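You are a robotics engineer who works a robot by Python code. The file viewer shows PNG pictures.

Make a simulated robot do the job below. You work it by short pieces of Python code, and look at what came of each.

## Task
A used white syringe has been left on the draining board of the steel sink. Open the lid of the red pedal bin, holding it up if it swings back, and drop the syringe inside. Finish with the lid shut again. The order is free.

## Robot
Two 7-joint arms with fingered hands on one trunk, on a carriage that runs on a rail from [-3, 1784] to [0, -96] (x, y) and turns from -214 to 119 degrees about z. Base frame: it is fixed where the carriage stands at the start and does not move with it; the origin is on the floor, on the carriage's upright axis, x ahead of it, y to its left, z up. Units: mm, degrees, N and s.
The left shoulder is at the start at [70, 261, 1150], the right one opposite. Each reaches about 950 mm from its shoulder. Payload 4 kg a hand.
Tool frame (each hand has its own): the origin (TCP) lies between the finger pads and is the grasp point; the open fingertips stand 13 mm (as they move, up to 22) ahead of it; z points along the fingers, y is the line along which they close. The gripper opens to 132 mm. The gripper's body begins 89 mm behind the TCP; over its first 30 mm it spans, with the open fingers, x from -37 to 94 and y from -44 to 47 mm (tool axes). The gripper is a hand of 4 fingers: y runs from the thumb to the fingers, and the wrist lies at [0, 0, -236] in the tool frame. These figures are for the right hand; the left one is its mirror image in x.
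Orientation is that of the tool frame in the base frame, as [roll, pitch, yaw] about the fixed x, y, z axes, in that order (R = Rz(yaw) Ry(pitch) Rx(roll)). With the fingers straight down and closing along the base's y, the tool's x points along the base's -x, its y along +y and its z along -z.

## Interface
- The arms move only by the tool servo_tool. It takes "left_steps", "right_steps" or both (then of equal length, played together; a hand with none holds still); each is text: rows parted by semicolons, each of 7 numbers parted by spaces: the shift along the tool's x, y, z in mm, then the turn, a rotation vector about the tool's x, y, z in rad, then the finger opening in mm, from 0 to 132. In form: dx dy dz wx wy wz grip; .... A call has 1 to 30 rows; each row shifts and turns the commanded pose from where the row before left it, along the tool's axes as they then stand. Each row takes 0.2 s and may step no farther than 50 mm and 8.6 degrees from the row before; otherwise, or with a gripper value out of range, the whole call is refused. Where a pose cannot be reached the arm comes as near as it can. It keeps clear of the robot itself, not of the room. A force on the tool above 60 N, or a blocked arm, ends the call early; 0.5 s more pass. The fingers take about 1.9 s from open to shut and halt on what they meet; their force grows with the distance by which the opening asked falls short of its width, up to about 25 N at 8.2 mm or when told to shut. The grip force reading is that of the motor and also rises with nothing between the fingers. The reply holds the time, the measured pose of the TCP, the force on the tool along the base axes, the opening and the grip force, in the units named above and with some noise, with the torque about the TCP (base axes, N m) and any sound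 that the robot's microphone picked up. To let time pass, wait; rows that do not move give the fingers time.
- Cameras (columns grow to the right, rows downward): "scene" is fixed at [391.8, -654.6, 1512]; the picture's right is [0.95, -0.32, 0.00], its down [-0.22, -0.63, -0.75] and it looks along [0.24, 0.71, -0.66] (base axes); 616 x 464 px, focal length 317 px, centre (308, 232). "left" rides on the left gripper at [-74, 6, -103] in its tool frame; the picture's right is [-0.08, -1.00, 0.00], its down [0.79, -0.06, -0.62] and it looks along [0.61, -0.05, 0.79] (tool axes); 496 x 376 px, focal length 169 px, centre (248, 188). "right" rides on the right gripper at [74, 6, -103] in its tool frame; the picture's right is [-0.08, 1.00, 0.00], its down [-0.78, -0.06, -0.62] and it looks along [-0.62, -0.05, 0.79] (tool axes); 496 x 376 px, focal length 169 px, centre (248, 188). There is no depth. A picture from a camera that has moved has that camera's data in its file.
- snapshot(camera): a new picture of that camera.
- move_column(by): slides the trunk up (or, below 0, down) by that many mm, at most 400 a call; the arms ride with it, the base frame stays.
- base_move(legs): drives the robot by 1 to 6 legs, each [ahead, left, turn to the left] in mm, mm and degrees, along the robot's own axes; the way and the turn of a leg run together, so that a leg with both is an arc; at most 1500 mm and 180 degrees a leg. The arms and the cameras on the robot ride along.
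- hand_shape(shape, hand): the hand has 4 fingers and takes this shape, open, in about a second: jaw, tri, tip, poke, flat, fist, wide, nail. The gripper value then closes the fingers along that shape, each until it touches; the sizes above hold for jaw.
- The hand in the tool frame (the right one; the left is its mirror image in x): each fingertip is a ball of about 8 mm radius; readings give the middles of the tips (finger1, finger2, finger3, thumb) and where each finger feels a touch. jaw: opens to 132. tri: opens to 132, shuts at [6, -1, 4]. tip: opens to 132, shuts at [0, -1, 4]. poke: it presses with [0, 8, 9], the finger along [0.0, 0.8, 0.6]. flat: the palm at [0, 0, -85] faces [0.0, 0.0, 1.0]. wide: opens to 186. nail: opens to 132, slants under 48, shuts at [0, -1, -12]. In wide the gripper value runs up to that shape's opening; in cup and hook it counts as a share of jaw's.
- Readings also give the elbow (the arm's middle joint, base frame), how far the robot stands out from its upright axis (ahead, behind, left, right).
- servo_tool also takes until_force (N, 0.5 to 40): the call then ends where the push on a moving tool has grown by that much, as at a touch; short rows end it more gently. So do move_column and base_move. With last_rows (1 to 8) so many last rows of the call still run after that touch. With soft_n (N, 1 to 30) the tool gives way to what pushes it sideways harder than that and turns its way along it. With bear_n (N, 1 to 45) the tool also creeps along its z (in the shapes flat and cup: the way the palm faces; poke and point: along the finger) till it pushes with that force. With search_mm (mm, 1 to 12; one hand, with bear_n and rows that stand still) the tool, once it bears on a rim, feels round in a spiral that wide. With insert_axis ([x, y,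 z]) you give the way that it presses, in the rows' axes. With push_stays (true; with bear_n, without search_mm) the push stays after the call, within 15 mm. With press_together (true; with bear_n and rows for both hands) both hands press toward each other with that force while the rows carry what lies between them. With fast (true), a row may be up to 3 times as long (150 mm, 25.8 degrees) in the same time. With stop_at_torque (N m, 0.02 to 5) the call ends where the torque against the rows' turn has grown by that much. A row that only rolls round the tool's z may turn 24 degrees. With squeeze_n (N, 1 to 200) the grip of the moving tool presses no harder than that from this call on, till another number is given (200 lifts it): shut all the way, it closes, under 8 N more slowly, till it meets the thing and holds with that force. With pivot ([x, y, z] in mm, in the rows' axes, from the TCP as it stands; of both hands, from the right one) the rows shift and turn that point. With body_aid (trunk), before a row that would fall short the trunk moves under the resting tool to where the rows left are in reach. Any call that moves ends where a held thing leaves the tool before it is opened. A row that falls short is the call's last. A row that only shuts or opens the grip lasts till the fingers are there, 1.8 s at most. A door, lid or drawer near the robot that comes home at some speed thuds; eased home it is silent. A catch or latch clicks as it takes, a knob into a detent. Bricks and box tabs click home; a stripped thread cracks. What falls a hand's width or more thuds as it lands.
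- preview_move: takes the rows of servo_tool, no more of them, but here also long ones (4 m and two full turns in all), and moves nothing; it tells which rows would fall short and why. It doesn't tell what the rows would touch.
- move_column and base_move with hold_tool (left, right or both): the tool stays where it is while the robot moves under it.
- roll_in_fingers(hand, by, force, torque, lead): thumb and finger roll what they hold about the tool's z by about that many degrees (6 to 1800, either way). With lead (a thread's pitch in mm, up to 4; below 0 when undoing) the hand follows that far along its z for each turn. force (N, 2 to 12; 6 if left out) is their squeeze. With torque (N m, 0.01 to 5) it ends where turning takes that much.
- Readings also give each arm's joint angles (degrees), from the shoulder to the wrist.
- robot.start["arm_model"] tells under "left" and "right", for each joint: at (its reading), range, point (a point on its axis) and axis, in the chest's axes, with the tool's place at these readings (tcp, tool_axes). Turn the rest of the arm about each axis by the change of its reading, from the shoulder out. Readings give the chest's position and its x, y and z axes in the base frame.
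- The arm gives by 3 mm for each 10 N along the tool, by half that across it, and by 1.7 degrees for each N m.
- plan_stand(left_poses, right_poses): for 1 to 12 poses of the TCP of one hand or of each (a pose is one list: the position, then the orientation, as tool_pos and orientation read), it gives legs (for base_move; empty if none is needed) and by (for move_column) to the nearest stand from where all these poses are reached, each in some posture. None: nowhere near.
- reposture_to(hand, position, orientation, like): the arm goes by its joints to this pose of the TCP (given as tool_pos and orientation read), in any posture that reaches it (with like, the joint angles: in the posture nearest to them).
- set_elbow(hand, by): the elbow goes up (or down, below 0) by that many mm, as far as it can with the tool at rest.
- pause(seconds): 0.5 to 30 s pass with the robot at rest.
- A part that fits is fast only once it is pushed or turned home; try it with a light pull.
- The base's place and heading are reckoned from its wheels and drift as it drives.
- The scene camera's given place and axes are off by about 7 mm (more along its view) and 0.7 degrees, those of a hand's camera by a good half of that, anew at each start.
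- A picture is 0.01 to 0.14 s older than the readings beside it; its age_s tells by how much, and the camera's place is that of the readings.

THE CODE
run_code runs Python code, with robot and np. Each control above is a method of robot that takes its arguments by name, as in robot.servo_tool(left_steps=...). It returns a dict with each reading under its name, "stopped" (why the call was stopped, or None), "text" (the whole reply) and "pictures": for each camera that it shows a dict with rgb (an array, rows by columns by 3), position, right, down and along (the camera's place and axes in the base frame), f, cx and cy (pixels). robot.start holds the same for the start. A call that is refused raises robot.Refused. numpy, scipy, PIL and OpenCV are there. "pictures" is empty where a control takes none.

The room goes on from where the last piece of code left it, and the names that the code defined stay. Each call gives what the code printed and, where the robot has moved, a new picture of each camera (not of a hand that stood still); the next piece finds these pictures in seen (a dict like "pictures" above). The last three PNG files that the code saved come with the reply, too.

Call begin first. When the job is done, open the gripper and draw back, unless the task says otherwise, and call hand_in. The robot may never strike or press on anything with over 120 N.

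Request:
begin()

```text
The code runs in /workdir/runs/start0.
time: 0.0
left_tool_pos: [330.6, 60.6, 811.1]
left_orientation: [-179.9, 0.0, -179.9]
left_ft_force: [-0.5, -0.2, 0.1]
left_moment: [0.04, 0.01, -0.01]
left_grip_width: 132.0
left_gripper_force: 0.1
left_shape: jaw
left_fingertips: [[-23.0, 73.9, 5.5], [0.3, 74.4, 5.0], [23.6, 73.4, 4.6], [-0.2, -76.3, 3.9]]
left_joint angles: [60.9, 23.7, -78.0, 122.2, -113.1, 103.2, 2.9]
left_elbow: [382.2, 384.2, 984.3]
right_tool_pos: [467.0, -355.7, 822.1]
right_orientation: [-179.8, 0.0, -179.9]
right_ft_force: [-0.7, -0.1, 0.1]
right_moment: [0.0, 0.0, 0.0]
right_grip_width: 131.9
right_gripper_force: 0.0
right_shape: jaw
right_fingertips: [[22.1, 73.8, 5.5], [0.4, 73.7, 5.0], [-23.3, 74.2, 5.3], [0.5, -74.7, 3.9]]
right_joint angles: [37.7, 61.2, -45.6, 129.3, 69.8, -101.0, -33.2]
right_elbow: [210.9, -577.6, 1006.5]
trunk travel left (down, up): [-628.0, 312.0]
robot x, y, heading: [-1.0, -1.3, -0.1]
stands out: [516.0, 218.0, 1995.0, 657.0]
chest position: [-0.2, -0.4, 1150.6]
chest axes: [[1.0, 0.0, 0.0], [0.0, 1.0, 0.0], [0.0, 0.0, 1.0]]
at 0 s; pictures: scene, right, left
```

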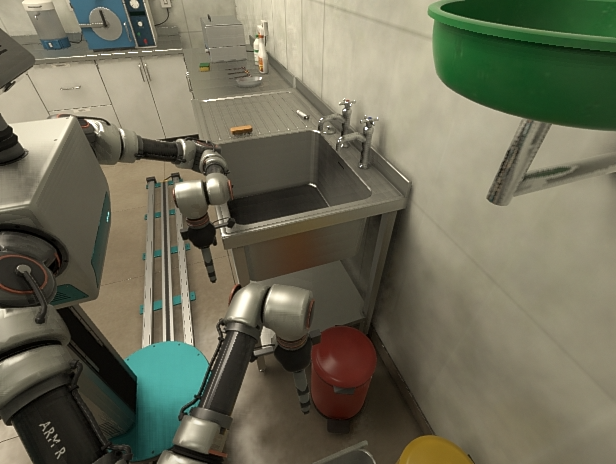

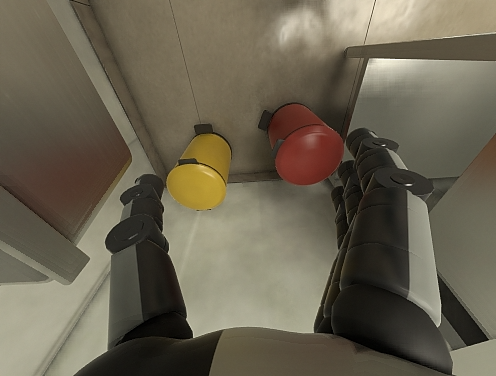

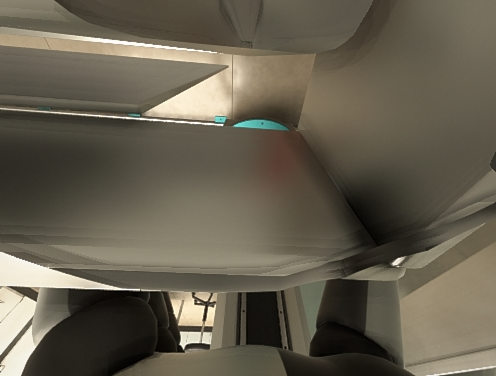

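```python
from PIL import Image
import cv2, os
print(os.getcwd())
S=robot.start
print(S.keys())
for k,p in S['pictures'].items():
    print(k,{a:(np.round(b,3).tolist() if a!='rgb' else b.shape) for a,b in p.items()})
print(S['arm_model'])
def save(p,name,box=None,s=2):
    im=Image.fromarray(p['rgb'].astype(np.uint8))
    if box: im=im.crop(box)
    im=im.resize((int(im.width*s),int(im.height*s)),Image.BICUBIC)
    im.save(name)
save(S['pictures']['scene'],'a.png',None,2.5)
save(S['pictures']['scene'],'b.png',(180,50,420,200),6)
save(S['pictures']['right'],'c.png',(140,70,380,240),6)
```

```text
/workdir/runs/start0
dict_keys(['stopped', 'text', 'time', 'left_tool_pos', 'left_orientation', 'left_ft_force', 'left_moment', 'left_grip_width', 'left_gripper_force', 'left_shape', 'left_fingertips', 'left_joint angles', 'left_elbow', 'right_tool_pos', 'right_orientation', 'right_ft_force', 'right_moment', 'right_grip_width', 'right_gripper_force', 'right_shape', 'right_fingertips', 'right_joint angles', 'right_elbow', 'trunk travel left (down, up)', 'robot x, y, heading', 'stands out', 'chest position', 'chest axes', 'pictures', 'arm_model'])
scene {'position': [391.8, -654.6, 1512.0], 'right': [0.946, -0.324, 0.0], 'down': [-0.215, -0.627, -0.748], 'along': [0.243, 0.708, -0.663], 'f': 316.6, 'cx': 308.0, 'cy': 232.0, 'age_s': 0.104, 'rgb': (464, 616, 3)}
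right {'position': [392.7, -349.4, 926.5], 'right': [0.076, 0.997, -0.001], 'down': [0.784, -0.059, 0.618], 'along': [0.616, -0.048, -0.786], 'f': 168.7, 'cx': 248.0, 'cy': 188.0, 'age_s': 0.044, 'rgb': (376, 496, 3)}
left {'position': [404.0, 67.0, 916.0], 'right': [0.079, -0.997, 0.0], 'down': [-0.785, -0.062, 0.616], 'along': [-0.614, -0.049, -0.787], 'f': 168.7, 'cx': 248.0, 'cy': 188.0, 'age_s': 0.022, 'rgb': (376, 496, 3)}
{'left': {'at': [60.95, 23.73, -78.02, 122.18, -113.07, 103.23, 2.95], 'range': [[-66.0, 170.0], [-23.0, 147.0], [-147.0, 147.0], [2.0, 144.0], [-164.0, 164.0], [-115.0, 115.0], [-172.0, 172.0]], 'point': [[70.0, 187.9, 0.0], [70.0, 261.0, 0.0], [159.5, 306.0, -49.7], [382.1, 382.9, -165.9], [405.5, 275.8, -153.7], [329.7, 60.7, -102.4], [329.7, 60.7, -157.4]], 'axis': [[0.0, -1.0, 0.0], [0.4856, 0.0, 0.8742], [-0.8003, -0.4024, 0.4445], [-0.402, -0.19, -0.8957], [0.0497, 0.9723, -0.2286], [0.9987, -0.051, 0.0001], [-0.0002, -0.0003, 1.0]], 'slides': [False, False, False, False, False, False, False], 'tcp': [329.7, 60.7, -338.7], 'tool_axes': [[-1.0, -0.0003, -0.0002], [-0.0003, 1.0, 0.0003], [0.0002, 0.0003, -1.0]]}, 'right': {'at': [37.73, 61.19, -45.62, 129.34, 69.85, -100.96, -33.24], 'range': [[-66.0, 170.0], [-23.0, 147.0], [-147.0, 147.0], [2.0, 144.0], [-164.0, 164.0], [-115.0, 115.0], [-172.0, 172.0]], 'point': [[70.0, -187.9, 0.0], [70.0, -261.0, 0.0], [103.0, -359.0, -42.6], [209.2, -576.7, -144.1], [291.8, -504.2, -134.7], [466.7, -355.0, -92.0], [466.7, -355.1, -147.0]], 'axis': [[0.0, -1.0, 0.0], [-0.7909, 0.0, -0.612], [0.2949, -0.8762, -0.3812], [0.1902, -0.3371, 0.9221], [0.5373, 0.8218, 0.1896], [0.8369, -0.5473, 0.0009], [0.0005, -0.0009, -1.0]], 'slides': [False, False, False, False, False, False, False], 'tcp': [466.8, -355.2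, -328.4], 'tool_axes': [[-1.0, -0.0011, -0.0005], [-0.0011, 1.0, -0.0009], [0.0005, -0.0009, -1.0]]}}
at 0 s; pictures: a.png, b.png, c.png
```

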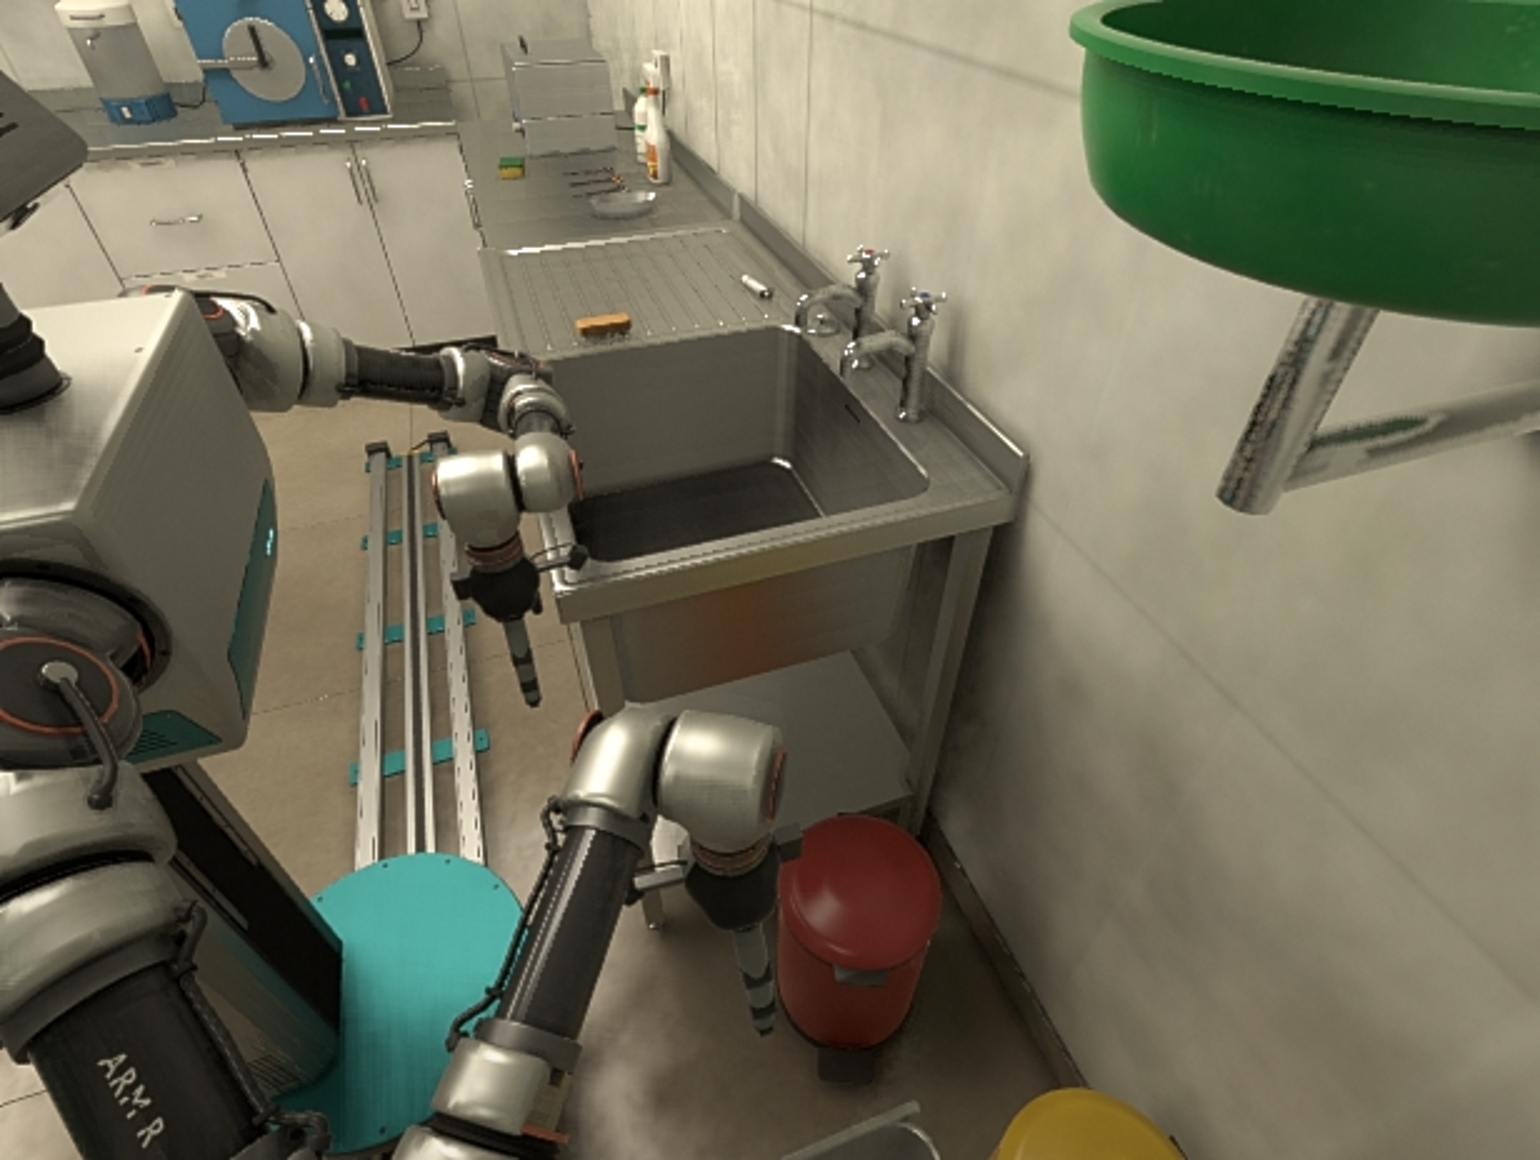

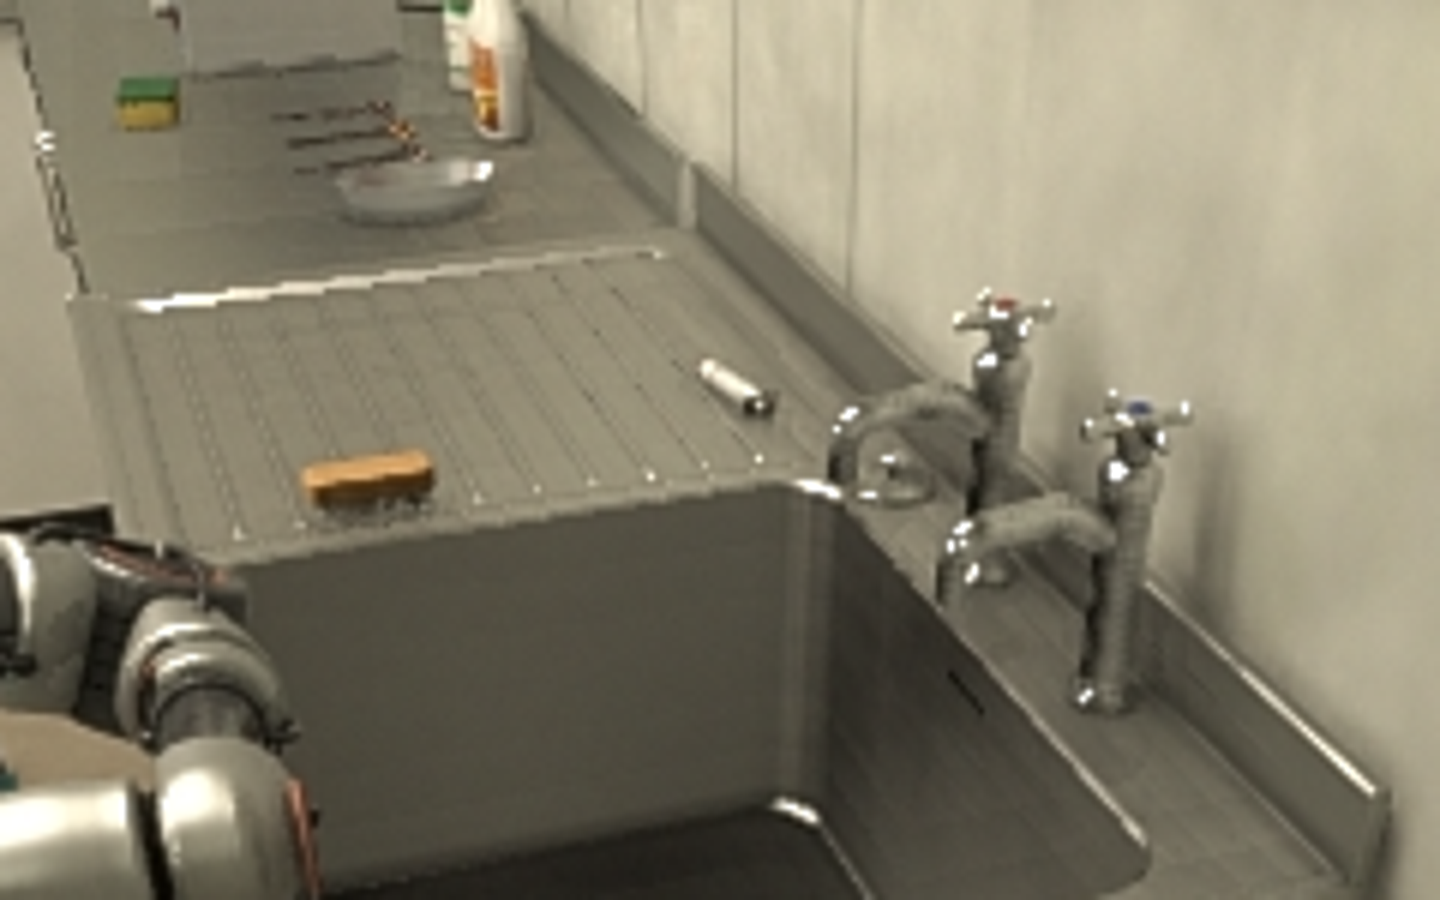

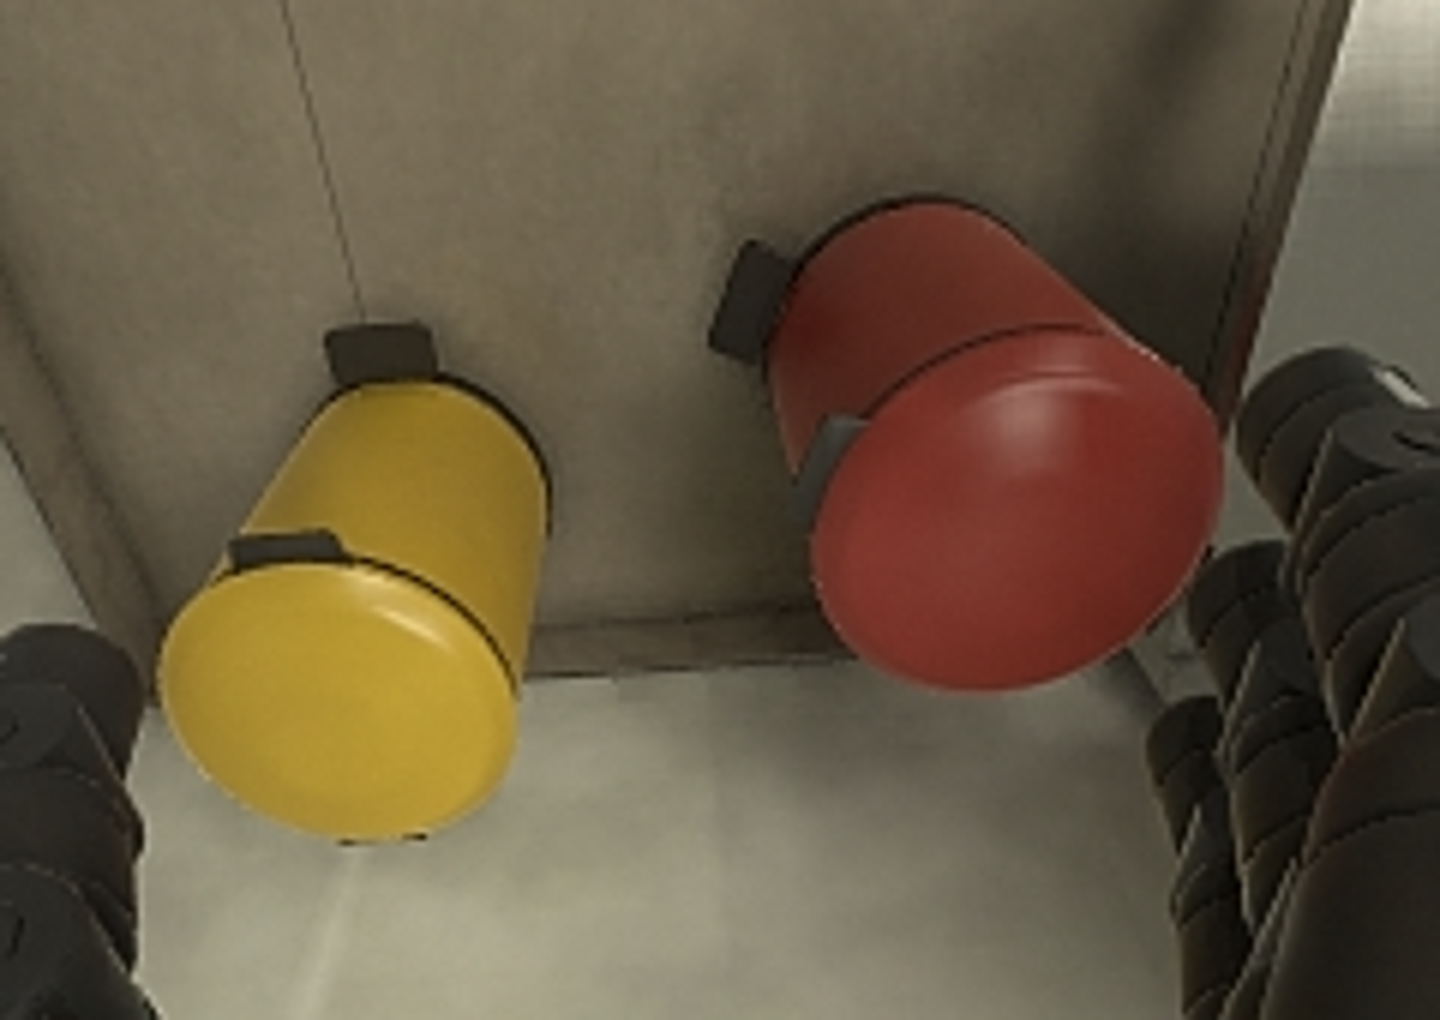

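```python
from scipy.spatial.transform import Rotation as Rot
np.set_printoptions(precision=1,suppress=True)
def ray(p,u,v):
    d=np.array(p['along'])+np.array(p['right'])*(u-p['cx'])/p['f']+np.array(p['down'])*(v-p['cy'])/p['f']
    return np.array(p['position'],float),d/np.linalg.norm(d)
def onz(p,u,v,z):
    o,d=ray(p,u,v); return o+d*(z-o[2])/d[2]
def tri(*obs):
    A=np.zeros((3,3));b=np.zeros(3);rs=[]
    for p,u,v in obs:
        o,d=ray(p,u,v);M=np.eye(3)-np.outer(d,d);A+=M;b+=M@o;rs.append((o,M))
    x=np.linalg.solve(A,b)
    return x,[round(float(np.linalg.norm(M@(x-o))),1) for o,M in rs]
def proj(p,X):
    d=np.array(X,float)-np.array(p['position']);z=d@np.array(p['along'])
    return np.array([p['cx']+p['f']*(d@np.array(p['right']))/z,p['cy']+p['f']*(d@np.array(p['down']))/z])
sc=S['pictures']['scene'];rc=S['pictures']['right']
print('pedal',tri((sc,338,426),(rc,265,120)))
print('tab',tri((sc,344,390),(rc,277.5,147.5)))
print('lid centre',tri((sc,344,357),(rc,309.5,155)))
for z in (850,900,920):
    print(z,'front near corner',onz(sc,222,237,z),'back near',onz(sc,406,196,z),'far front',onz(sc,192,100,z),'far back',onz(sc,295,90,z),'syr',onz(sc,302.5,114.5,z))
print('floor wall',onz(sc,372,335,0),onz(sc,425,432,0))
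print('leg',onz(sc,262,371,0))
print('yellow',onz(rc,197,186,300))
```

```text
pedal (array([ 642.9, -286.2,   93.5]), [2.9, 2.9])
tab (array([ 657.1, -263.4,  371.3]), [3.0, 3.0])
lid centre (array([ 721.6, -129.1,  319. ]), [1.2, 1.2])
850 front near corner [374.6 116.4 850. ] back near [1033.1  122.7  850. ] far front [ 365.3 1397.1  850. ] far back [ 999.1 1371.9  850. ] syr [917.8 970.8 850. ]
900 front near corner [375.9  58.1 900. ] back near [984.7  64.  900. ] far front [ 367.3 1242.2  900. ] far back [ 953.3 1218.8  900. ] syr [878. 848. 900.]
920 front near corner [376.4  34.9 920. ] back near [965.3  40.5 920. ] far front [ 368.1 1180.2  920. ] far back [ 934.9 1157.6  920. ] syr [862.1 798.9 920. ]
floor wall [998.8  76.1  -0. ] [ 999.3 -399.5    0. ]
leg [408.4  76.6   0. ]
yellow [ 853.8 -624.6  300. ]
at 0 s; pictures: none, as the robot has not moved
```

```python
print('trolley corner',tri((sc,367,442),(rc,130,157)))
last=dict(S)
def upd(r):
    global last
    for k,v in r.items():
        if k!='pictures': last[k]=v
    return r
def pose(h):
    return np.array(last[h+'_tool_pos'],float),Rot.from_euler('xyz',last[h+'_orientation'],degrees=True)
def eul(R): return R.as_euler('xyz',degrees=True).tolist()
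def RZY(z,y):
    z=np.array(z,float);z/=np.linalg.norm(z);y=np.array(y,float);y-=z*(y@z);y/=np.linalg.norm(y)
    return Rot.from_matrix(np.c_[np.cross(y,z),y,z])
gripcmd={'left':132,'right':132}
def mkrows(h,wps,step=40,ang=7,start=None):
    # wps: list of (pos,R,grip); None keeps
    p,R=start if start else pose(h); g=gripcmd[h]; rows=[]
    for (p2,R2,g2) in wps:
        p2=p if p2 is None else np.array(p2,float); R2=R if R2 is None else R2; g2=g if g2 is None else g2
        rv=(R.inv()*R2).as_rotvec()
        n=max(1,int(np.ceil(np.linalg.norm(p2-p)/step)),int(np.ceil(np.degrees(np.linalg.norm(rv))/ang)))
        Rc=R
        for i in range(n):
            d=Rc.inv().apply((p2-p)/n)
            rows.append(list(d)+list(rv/n)+[g2]); Rc=Rc*Rot.from_rotvec(rv/n)
        p,R,g=p2,R2,g2
    return rows,g
def txt(rows): return '; '.join('%.2f %.2f %.2f %.5f %.5f %.5f %.1f'%tuple(r) for r in rows)
def brief(r,h):
    print(h,'t',r['time'],'stopped',r['stopped'],'pos',r[h+'_tool_pos'],'ori',r[h+'_orientation'],'F',r[h+'_ft_force'],'w',r[h+'_grip_width'],'gf',r[h+'_gripper_force'],'elb',r[h+'_elbow'],'J',r[h+'_joint angles'])
    extra=[l for l in r['text'].split('\n') if not (l.startswith('left_') or l.startswith('right_') or l.startswith('time') or l.startswith('trunk travel') or l.startswith('robot x') or l.startswith('stands out') or l.startswith('chest'))]
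    if extra: print('   ',extra)
def path(h,wps,step=40,ang=7,quiet=False,**kw):
    rows,g=mkrows(h,wps,step,ang); r=None
    for i in range(0,len(rows),30):
        r=upd(robot.servo_tool(**{h+'_steps':txt(rows[i:i+30])},**kw)); gripcmd[h]=rows[min(i+29,len(rows)-1)][6]
        if r['stopped']: break
    if not quiet or r['stopped']: brief(r,h)
    return r
def go(h,p=None,R=None,g=None,**kw): return path(h,[(p,R,g)],**kw)
def prev(h,wps,step=40,ang=7):
    rows,g=mkrows(h,wps,step,ang)
    if len(rows)>30: rows,g=mkrows(h,wps,200,30)
    r=robot.preview_move(**{h+'_steps':txt(rows)}); print(r['text']); return r
def snap(c):
    r=robot.snapshot(camera=c); return r['pictures'][c]
p,R=pose('left')
prev('left',[(p+[-10,0,230],None,None)])
```

```text
trolley corner (array([ 532.7, -510.5,  729.6]), [45.3, 45.3])
every row is in reach
left fingertips at the last pose, as now bent (base frame): [[342.0, 134.0, 1037.0], [319.0, 134.0, 1037.0], [296.0, 134.0, 1037.0], [320.0, -16.0, 1038.0]]
at 0 s; pictures: scene
```

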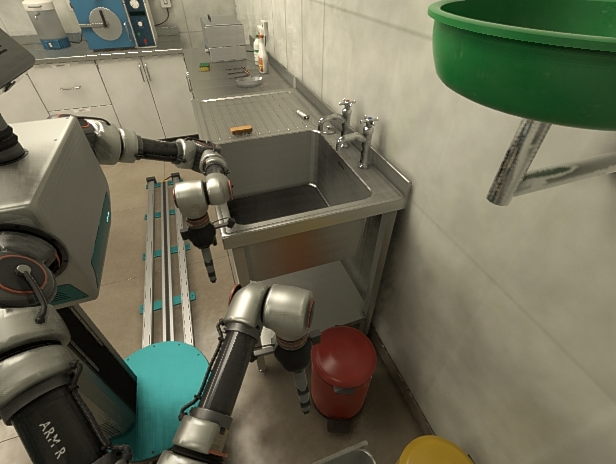

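```python
p,R=pose('left')
go('left',p+[-10,0,230])
p,R=pose('right')
rc0=snap('right')
go('right',p+[60,90,-110])
rc1=snap('right')
save(rc1,'a.png',None,3)
```

```text
left t 1.9 stopped None pos [321.0, 59.8, 1042.8] ori [-179.9, 0.0, -179.9] F [-0.5, -0.7, 0.4] w 132.0 gf 0.1 elb [422.7, 367.9, 1216.3] J [100.0, 21.7, -77.0, 121.2, -73.2, 99.2, 12.0]
    ["left joints allow a turn about the tool's z of: [180.0, -210.0]"]
right t 3.1 stopped None pos [525.7, -263.6, 713.7] ori [-179.8, -0.1, -180.0] F [0.6, -0.2, 0.2] w 131.9 gf 0.0 elb [266.6, -491.7, 930.1] J [38.7, 41.6, -57.4, 111.1, 54.4, -96.9, -33.7]
    ["right joints allow a turn about the tool's z of: [220.0, -150.0]"]
at 3 s; pictures: scene, right, left, a.png
```

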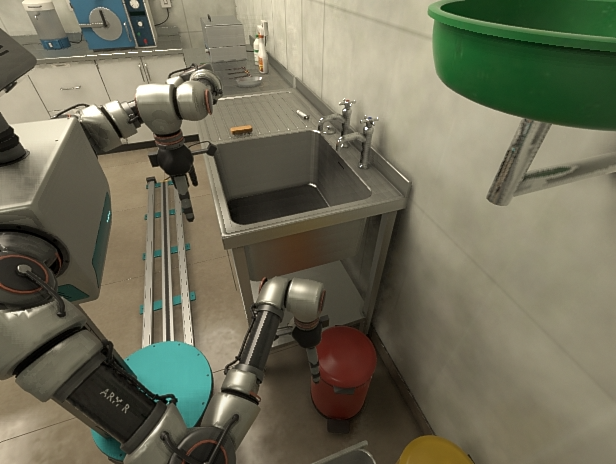

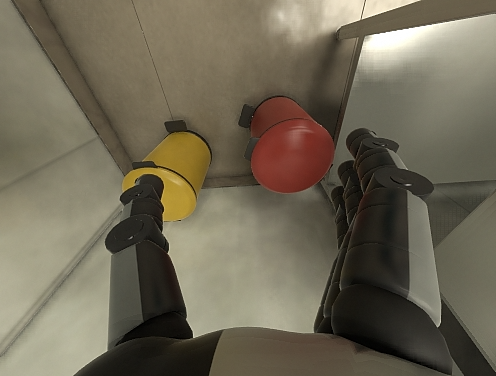

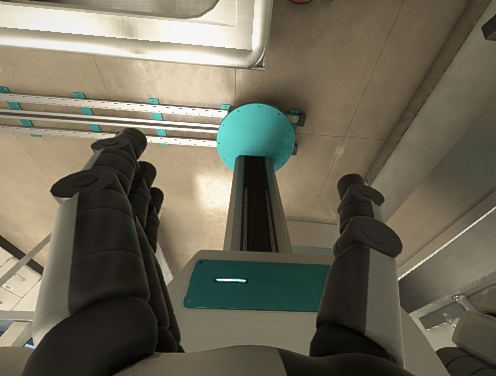

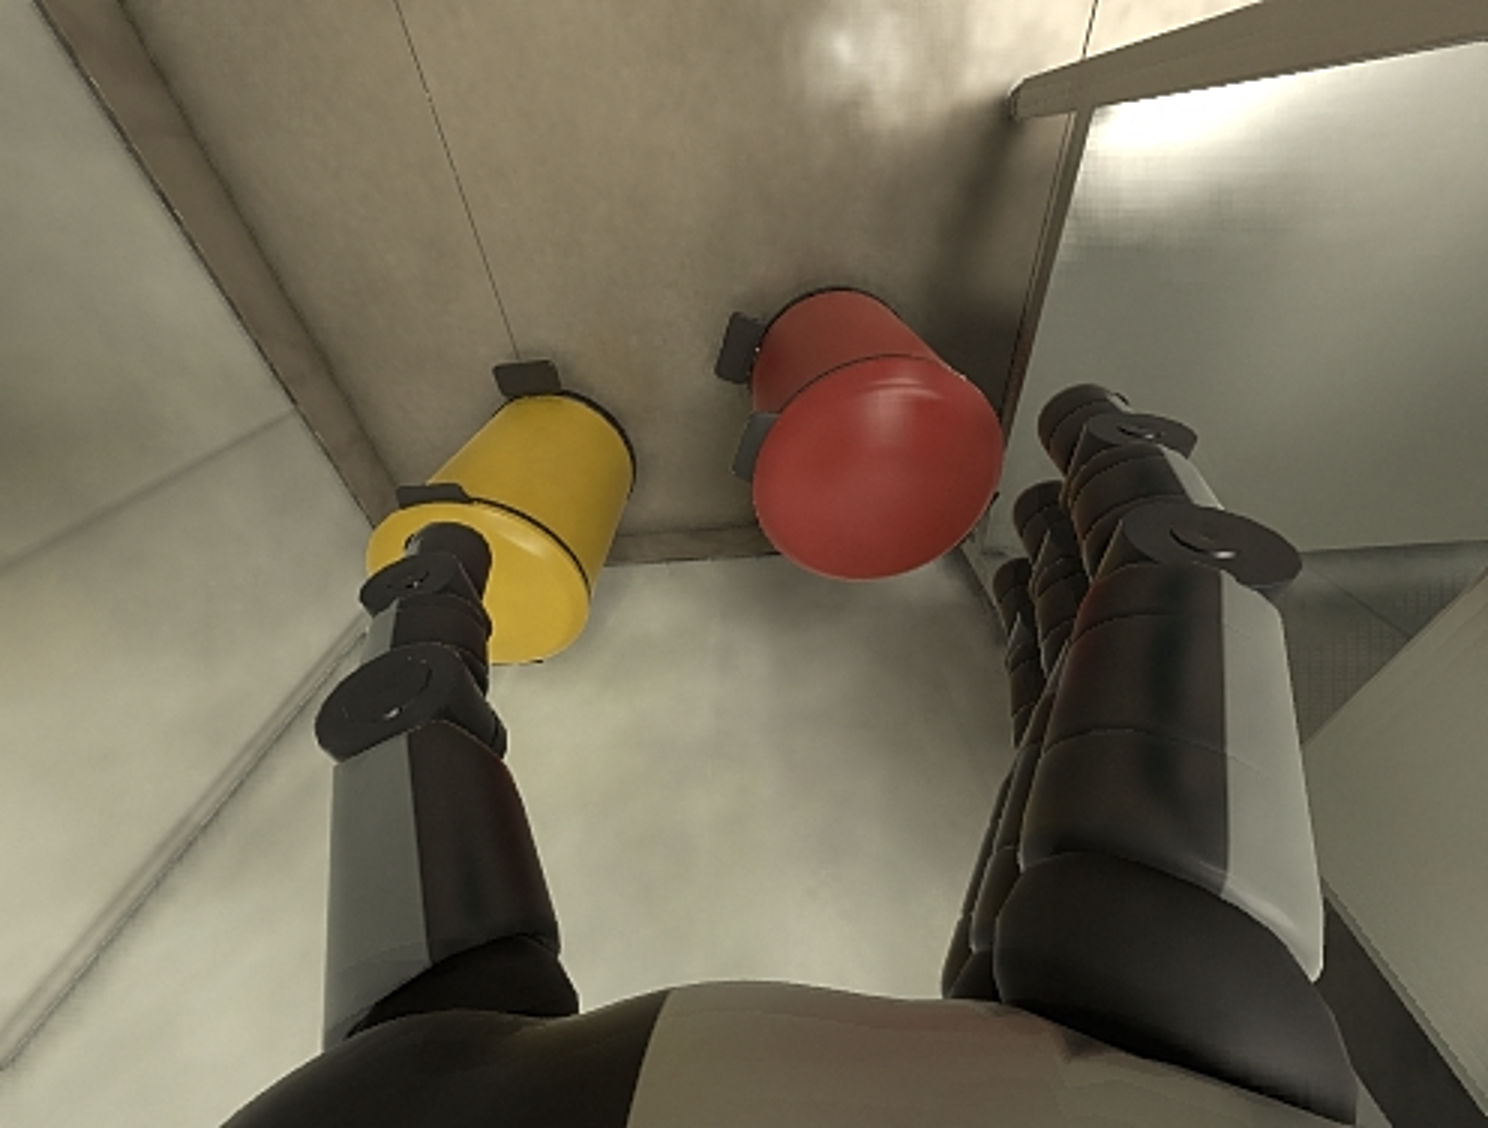

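```python
print('pedal',tri((rc,265,120),(rc1,737/3,347/3),(sc,338,426)))
print('tab corner a',tri((rc,140+832/6,70+415/6),(rc1,750/3,413/3),(sc,835/2.5,980/2.5)))
p,R=pose('right')
path('right',[([450,-280,1000],None,None),(None,RZY([0,0,-1],[1,0,0]),None)])
rc2=snap('right')
save(rc2,'a.png',None,3)
```

```text
pedal (array([ 644.9, -283.5,   81.2]), [3.4, 2.2, 3.4])
tab corner a (array([ 617.6, -264.7,  391.7]), [1.9, 0.7, 2.5])
right t 7.8 stopped None pos [449.6, -282.5, 997.8] ori [179.8, 0.0, 90.2] F [0.3, 0.0, -0.2] w 131.9 gf 0.1 elb [279.5, -569.4, 1155.0] J [86.6, 60.5, -70.2, 135.6, 100.8, -102.9, 76.0]
    ["right joints allow a turn about the tool's z of: [90.0, -250.0]"]
at 8 s; pictures: scene, right, a.png
```

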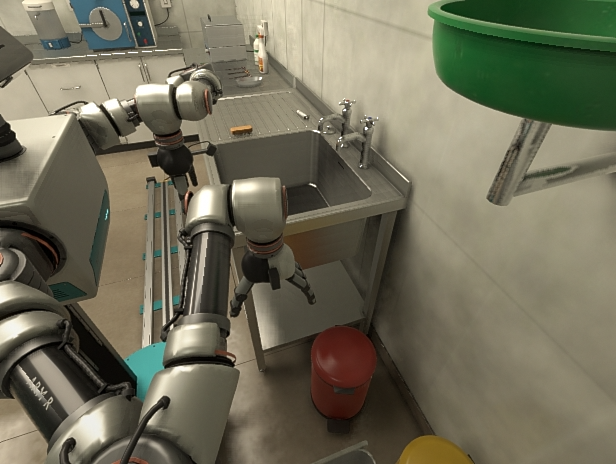

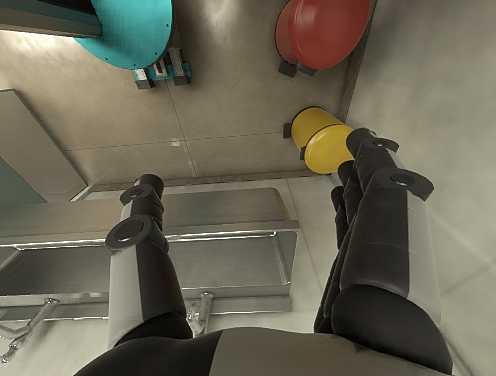

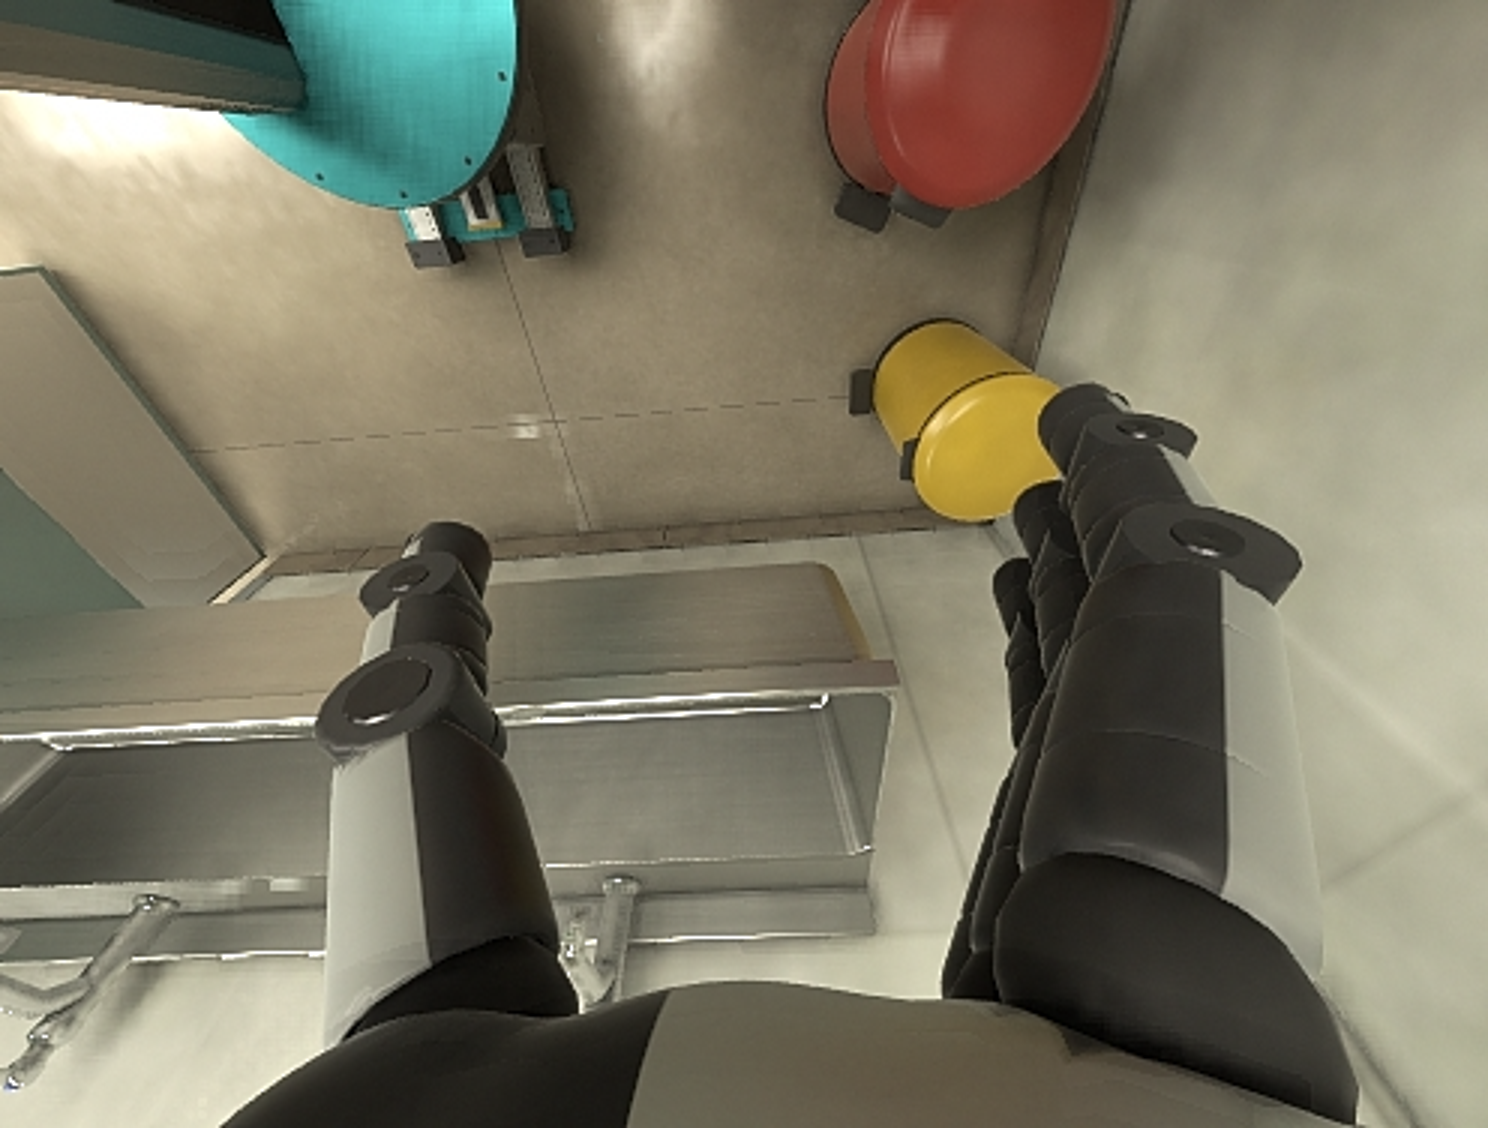

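```python
print('trough top corner',tri((sc,367,442),(rc2,896/3,688/3),(rc,78,270)))
print('trough lip low corner',tri((rc2,893/3,661/3),(rc,88,257)))
print('trough bottom corner',tri((rc2,825/3,564/3),(rc,130,157)))
print('pedal',tri((rc,265,120),(rc1,737/3,347/3),(sc,338,426),(rc2,862/3,208/3)))
print('tab corner a',tri((rc,140+832/6,70+415/6),(rc1,750/3,413/3),(sc,835/2.5,980/2.5),(rc2,891/3,208/3)))
print('tab corner b',tri((rc1,733/3,474/3),(sc,882/2.5,985/2.5),(rc2,938/3,228/3)))
print('wall',onz(rc2,590/3,530/3,0), onz(rc2,1020/3,340/3,0))
save(rc2,'a.png',(260,0,390,90),10)
save(rc1,'b.png',(225,85,345,200),10)
save(snap('scene'),'c.png',(290,310,400,445),9)
```

```text
trough top corner (array([ 547. , -526.6,  852.6]), [3.8, 5.8, 6.5])
trough lip low corner (array([ 553.6, -536.8,  826.7]), [1.7, 1.7])
trough bottom corner (array([ 522.9, -575.8,  646. ]), [2.1, 2.1])
pedal (array([ 649.3, -281.1,   67.7]), [4.9, 3.1, 3.3, 4.5])
tab corner a (array([ 622.5, -262. ,  381.1]), [2.9, 3.5, 2.9, 4.8])
tab corner b (array([ 683. , -284.7,  376.9]), [1.4, 2.0, 2.9])
wall [  -0.4 -927.1    0. ] [1005.4 -531.6    0. ]
at 8 s; pictures: a.png, b.png, c.png
```

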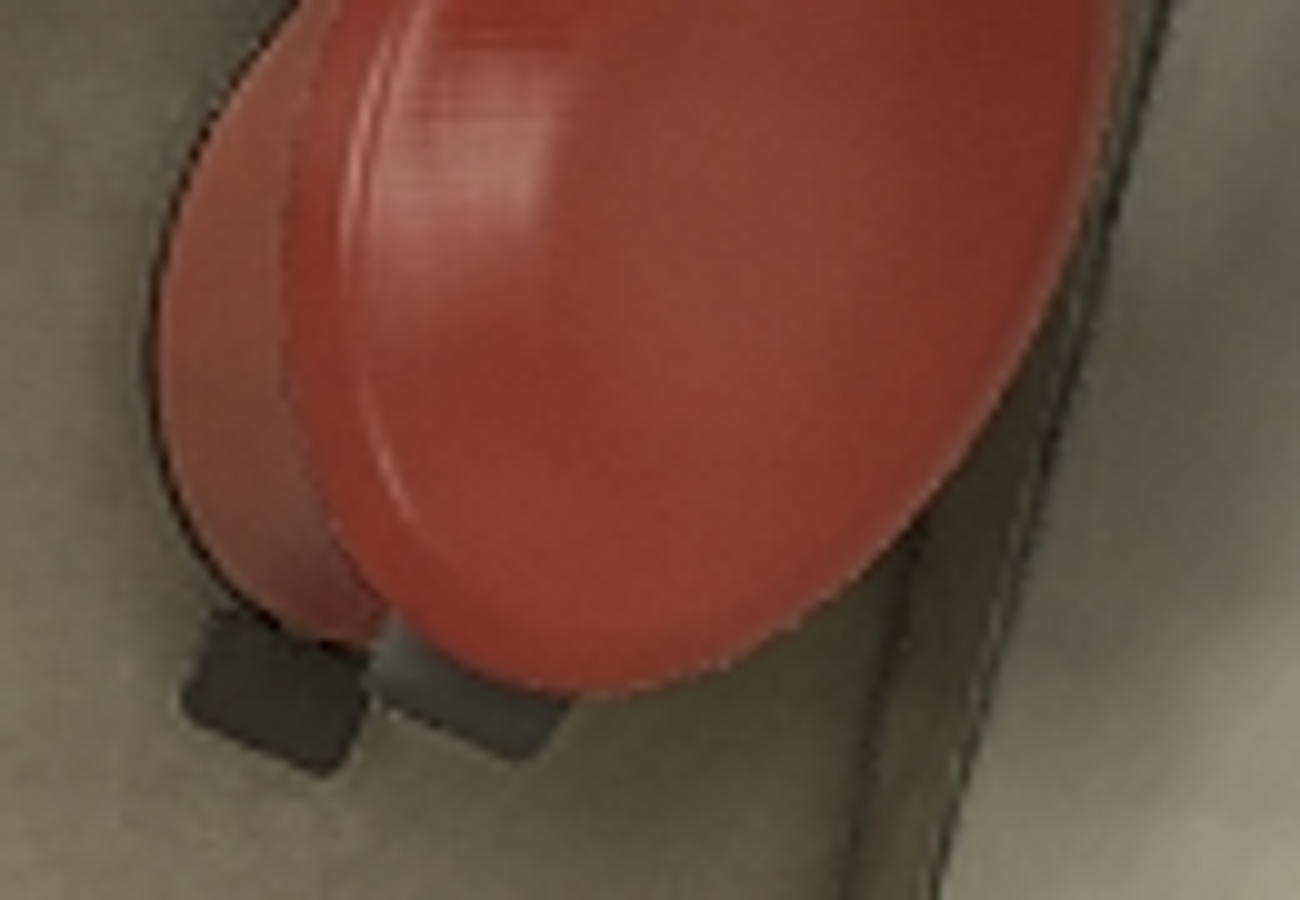

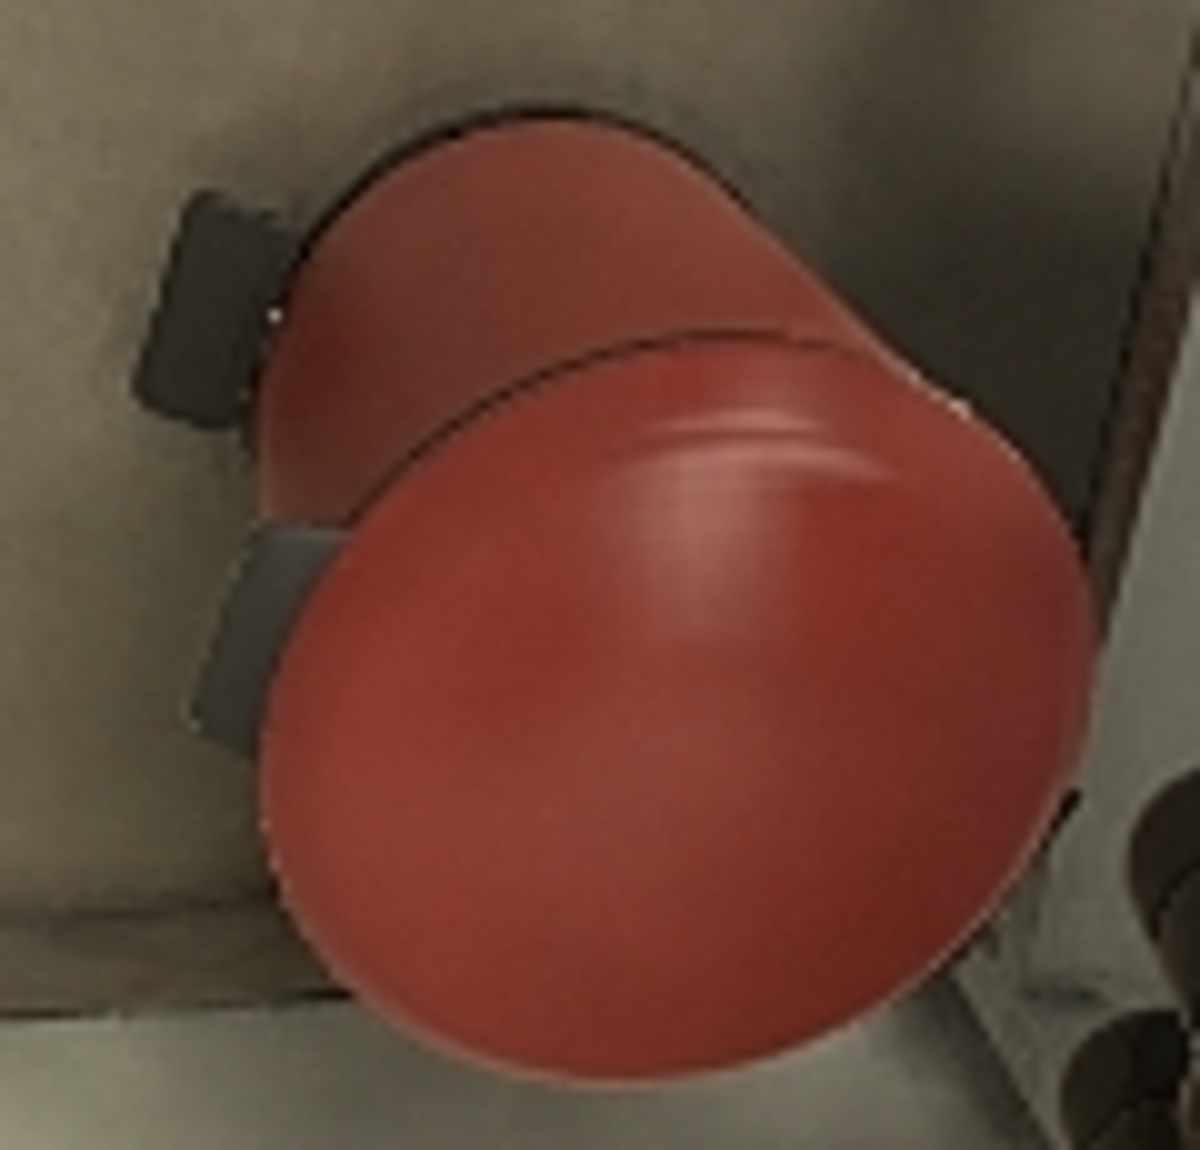

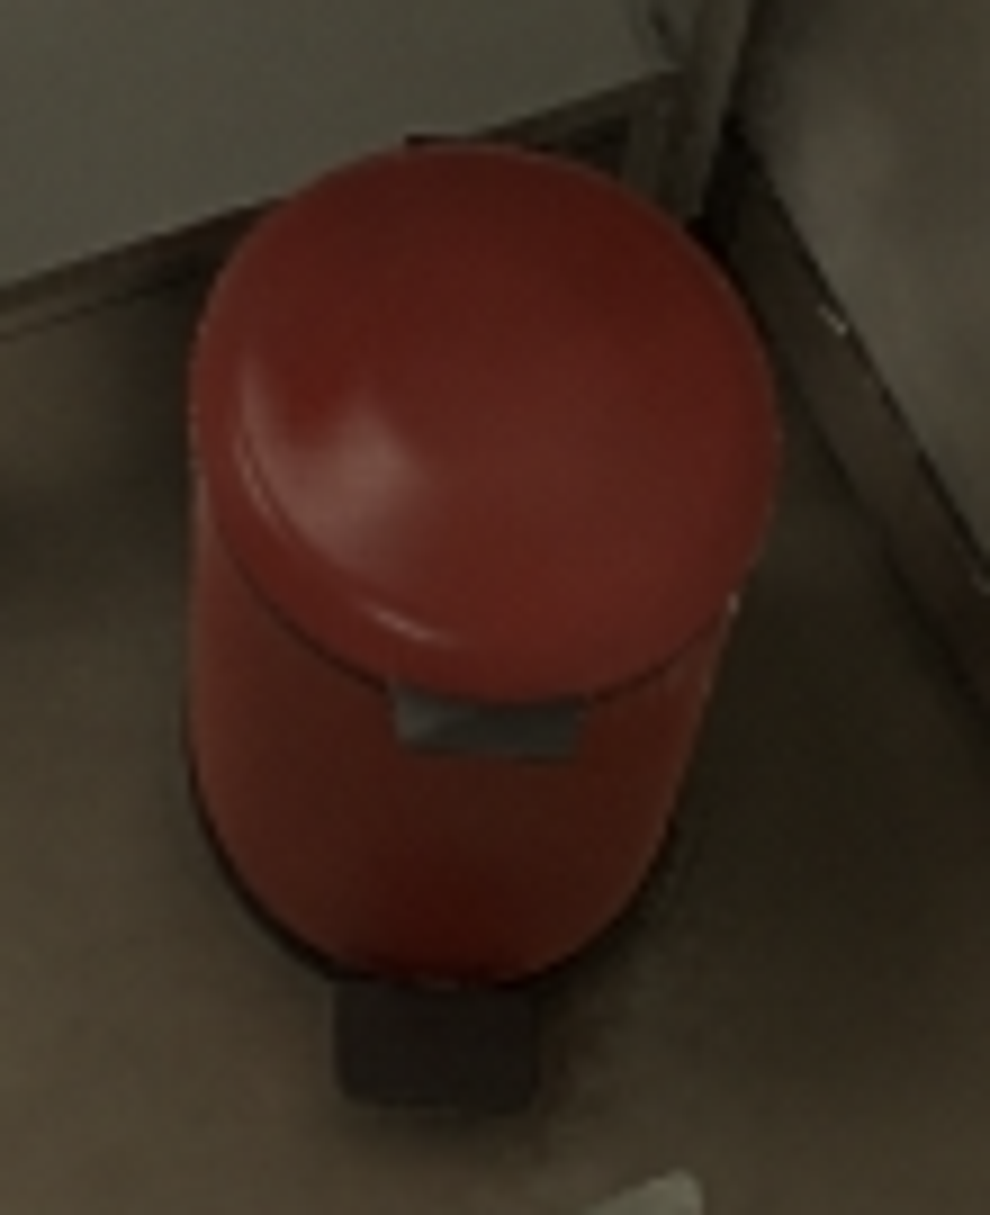

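```python
import time
Rdown=RZY([0,0,-1],[0,1,0])
path('right',[([420,-280,1080],Rdown,None)])
p,R=pose('left')
go('left',[320,150,1080])
print(last['stands out'],last['chest position'])
r=robot.plan_stand(right_poses=[[880,850,905]+eul(RZY([0,0,-1],[-1,0,0])),[880,850,1050]+eul(RZY([0,0,-1],[-1,0,0]))])
print(r['text'])
```

```text
right t 10.7 stopped None pos [421.1, -280.2, 1080.9] ori [179.7, 0.2, -179.9] F [-0.8, 0.9, 0.5] w 131.9 gf 0.1 elb [274.2, -571.4, 1202.1] J [101.6, 60.2, -68.4, 134.5, 117.2, -107.3, -10.4]
    ["right joints allow a turn about the tool's z of: [190.0, -160.0]"]
left t 11.8 stopped None pos [318.9, 148.9, 1079.5] ori [-179.9, 0.0, -179.9] F [-0.6, -1.1, -0.3] w 132.0 gf 0.1 elb [368.6, 468.8, 1234.1] J [103.5, 38.2, -74.1, 126.9, -66.4, 102.3, 2.8]
    ["left joints allow a turn about the tool's z of: [180.0, -210.0]"]
[462.0, 218.0, 1995.0, 644.0] [0.1, 0.4, 1152.0]
legs: [[-1.6, 901.7, 0.0], [0.0, 0.0, 60.0]]
by: 0.0
at 12 s; pictures: scene, right, left
```

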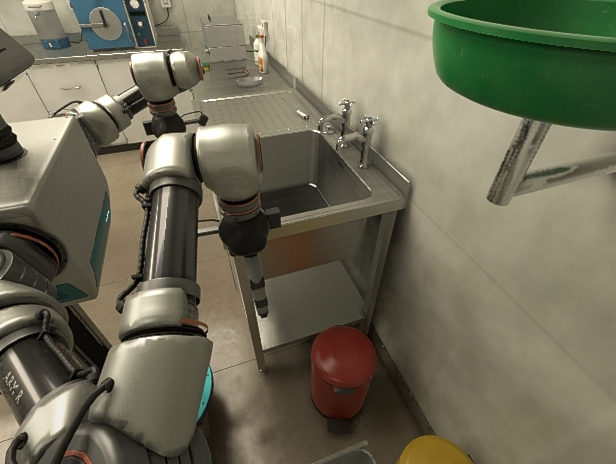

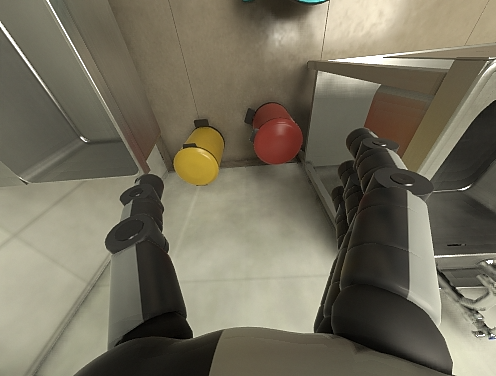

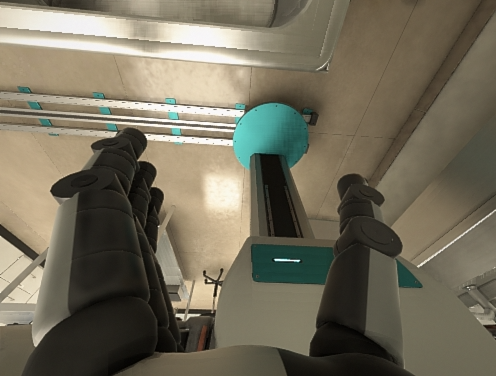

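```python
rc3=seen['right']
r=upd(robot.base_move(legs=[[0,950,0]]))
print(r['text'])
rc4=snap('right');lc4=snap('left')
save(rc4,'a.png',None,3)
```

```text
time: 17.2
left_tool_pos: [319.2, 1094.4, 1079.3]
left_orientation: [179.9, -0.1, 179.0]
left_ft_force: [-0.4, -0.8, -0.2]
left_moment: [-0.01, -0.04, 0.05]
left_grip_width: 132.0
left_gripper_force: 0.1
left_shape: jaw
left_fingertips: [[-23.0, 73.9, 5.5], [0.3, 74.4, 5.0], [23.6, 73.4, 4.6], [-0.2, -76.3, 3.9]]
left_joint angles: [103.6, 38.1, -74.1, 126.9, -66.4, 102.3, 2.8]
left_elbow: [377.2, 1413.1, 1236.7]
right_tool_pos: [413.7, 662.9, 1082.7]
right_orientation: [179.8, 0.1, 178.9]
right_ft_force: [0.4, -0.5, -0.7]
right_moment: [-0.04, -0.01, -0.01]
right_grip_width: 131.9
right_gripper_force: 0.1
right_shape: jaw
right_fingertips: [[22.1, 73.8, 5.5], [0.4, 73.7, 5.0], [-23.3, 74.2, 5.3], [0.5, -74.7, 3.9]]
right_joint angles: [101.4, 60.3, -68.5, 134.6, 117.0, -107.3, -10.3]
right_elbow: [260.8, 376.7, 1206.1]
trunk travel left (down, up): [-629.0, 311.0]
robot x, y, heading: [-1.2, 951.7, -1.1]
stands out: [462.0, 218.0, 1046.0, 1258.0]
chest position: [-2.7, 950.4, 1151.7]
chest axes: [[0.9998, -0.0185, 0.0003], [0.0185, 0.9998, -0.0004], [-0.0003, 0.0005, 1.0]]
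at 17 s; pictures: scene, right, left, a.png
```

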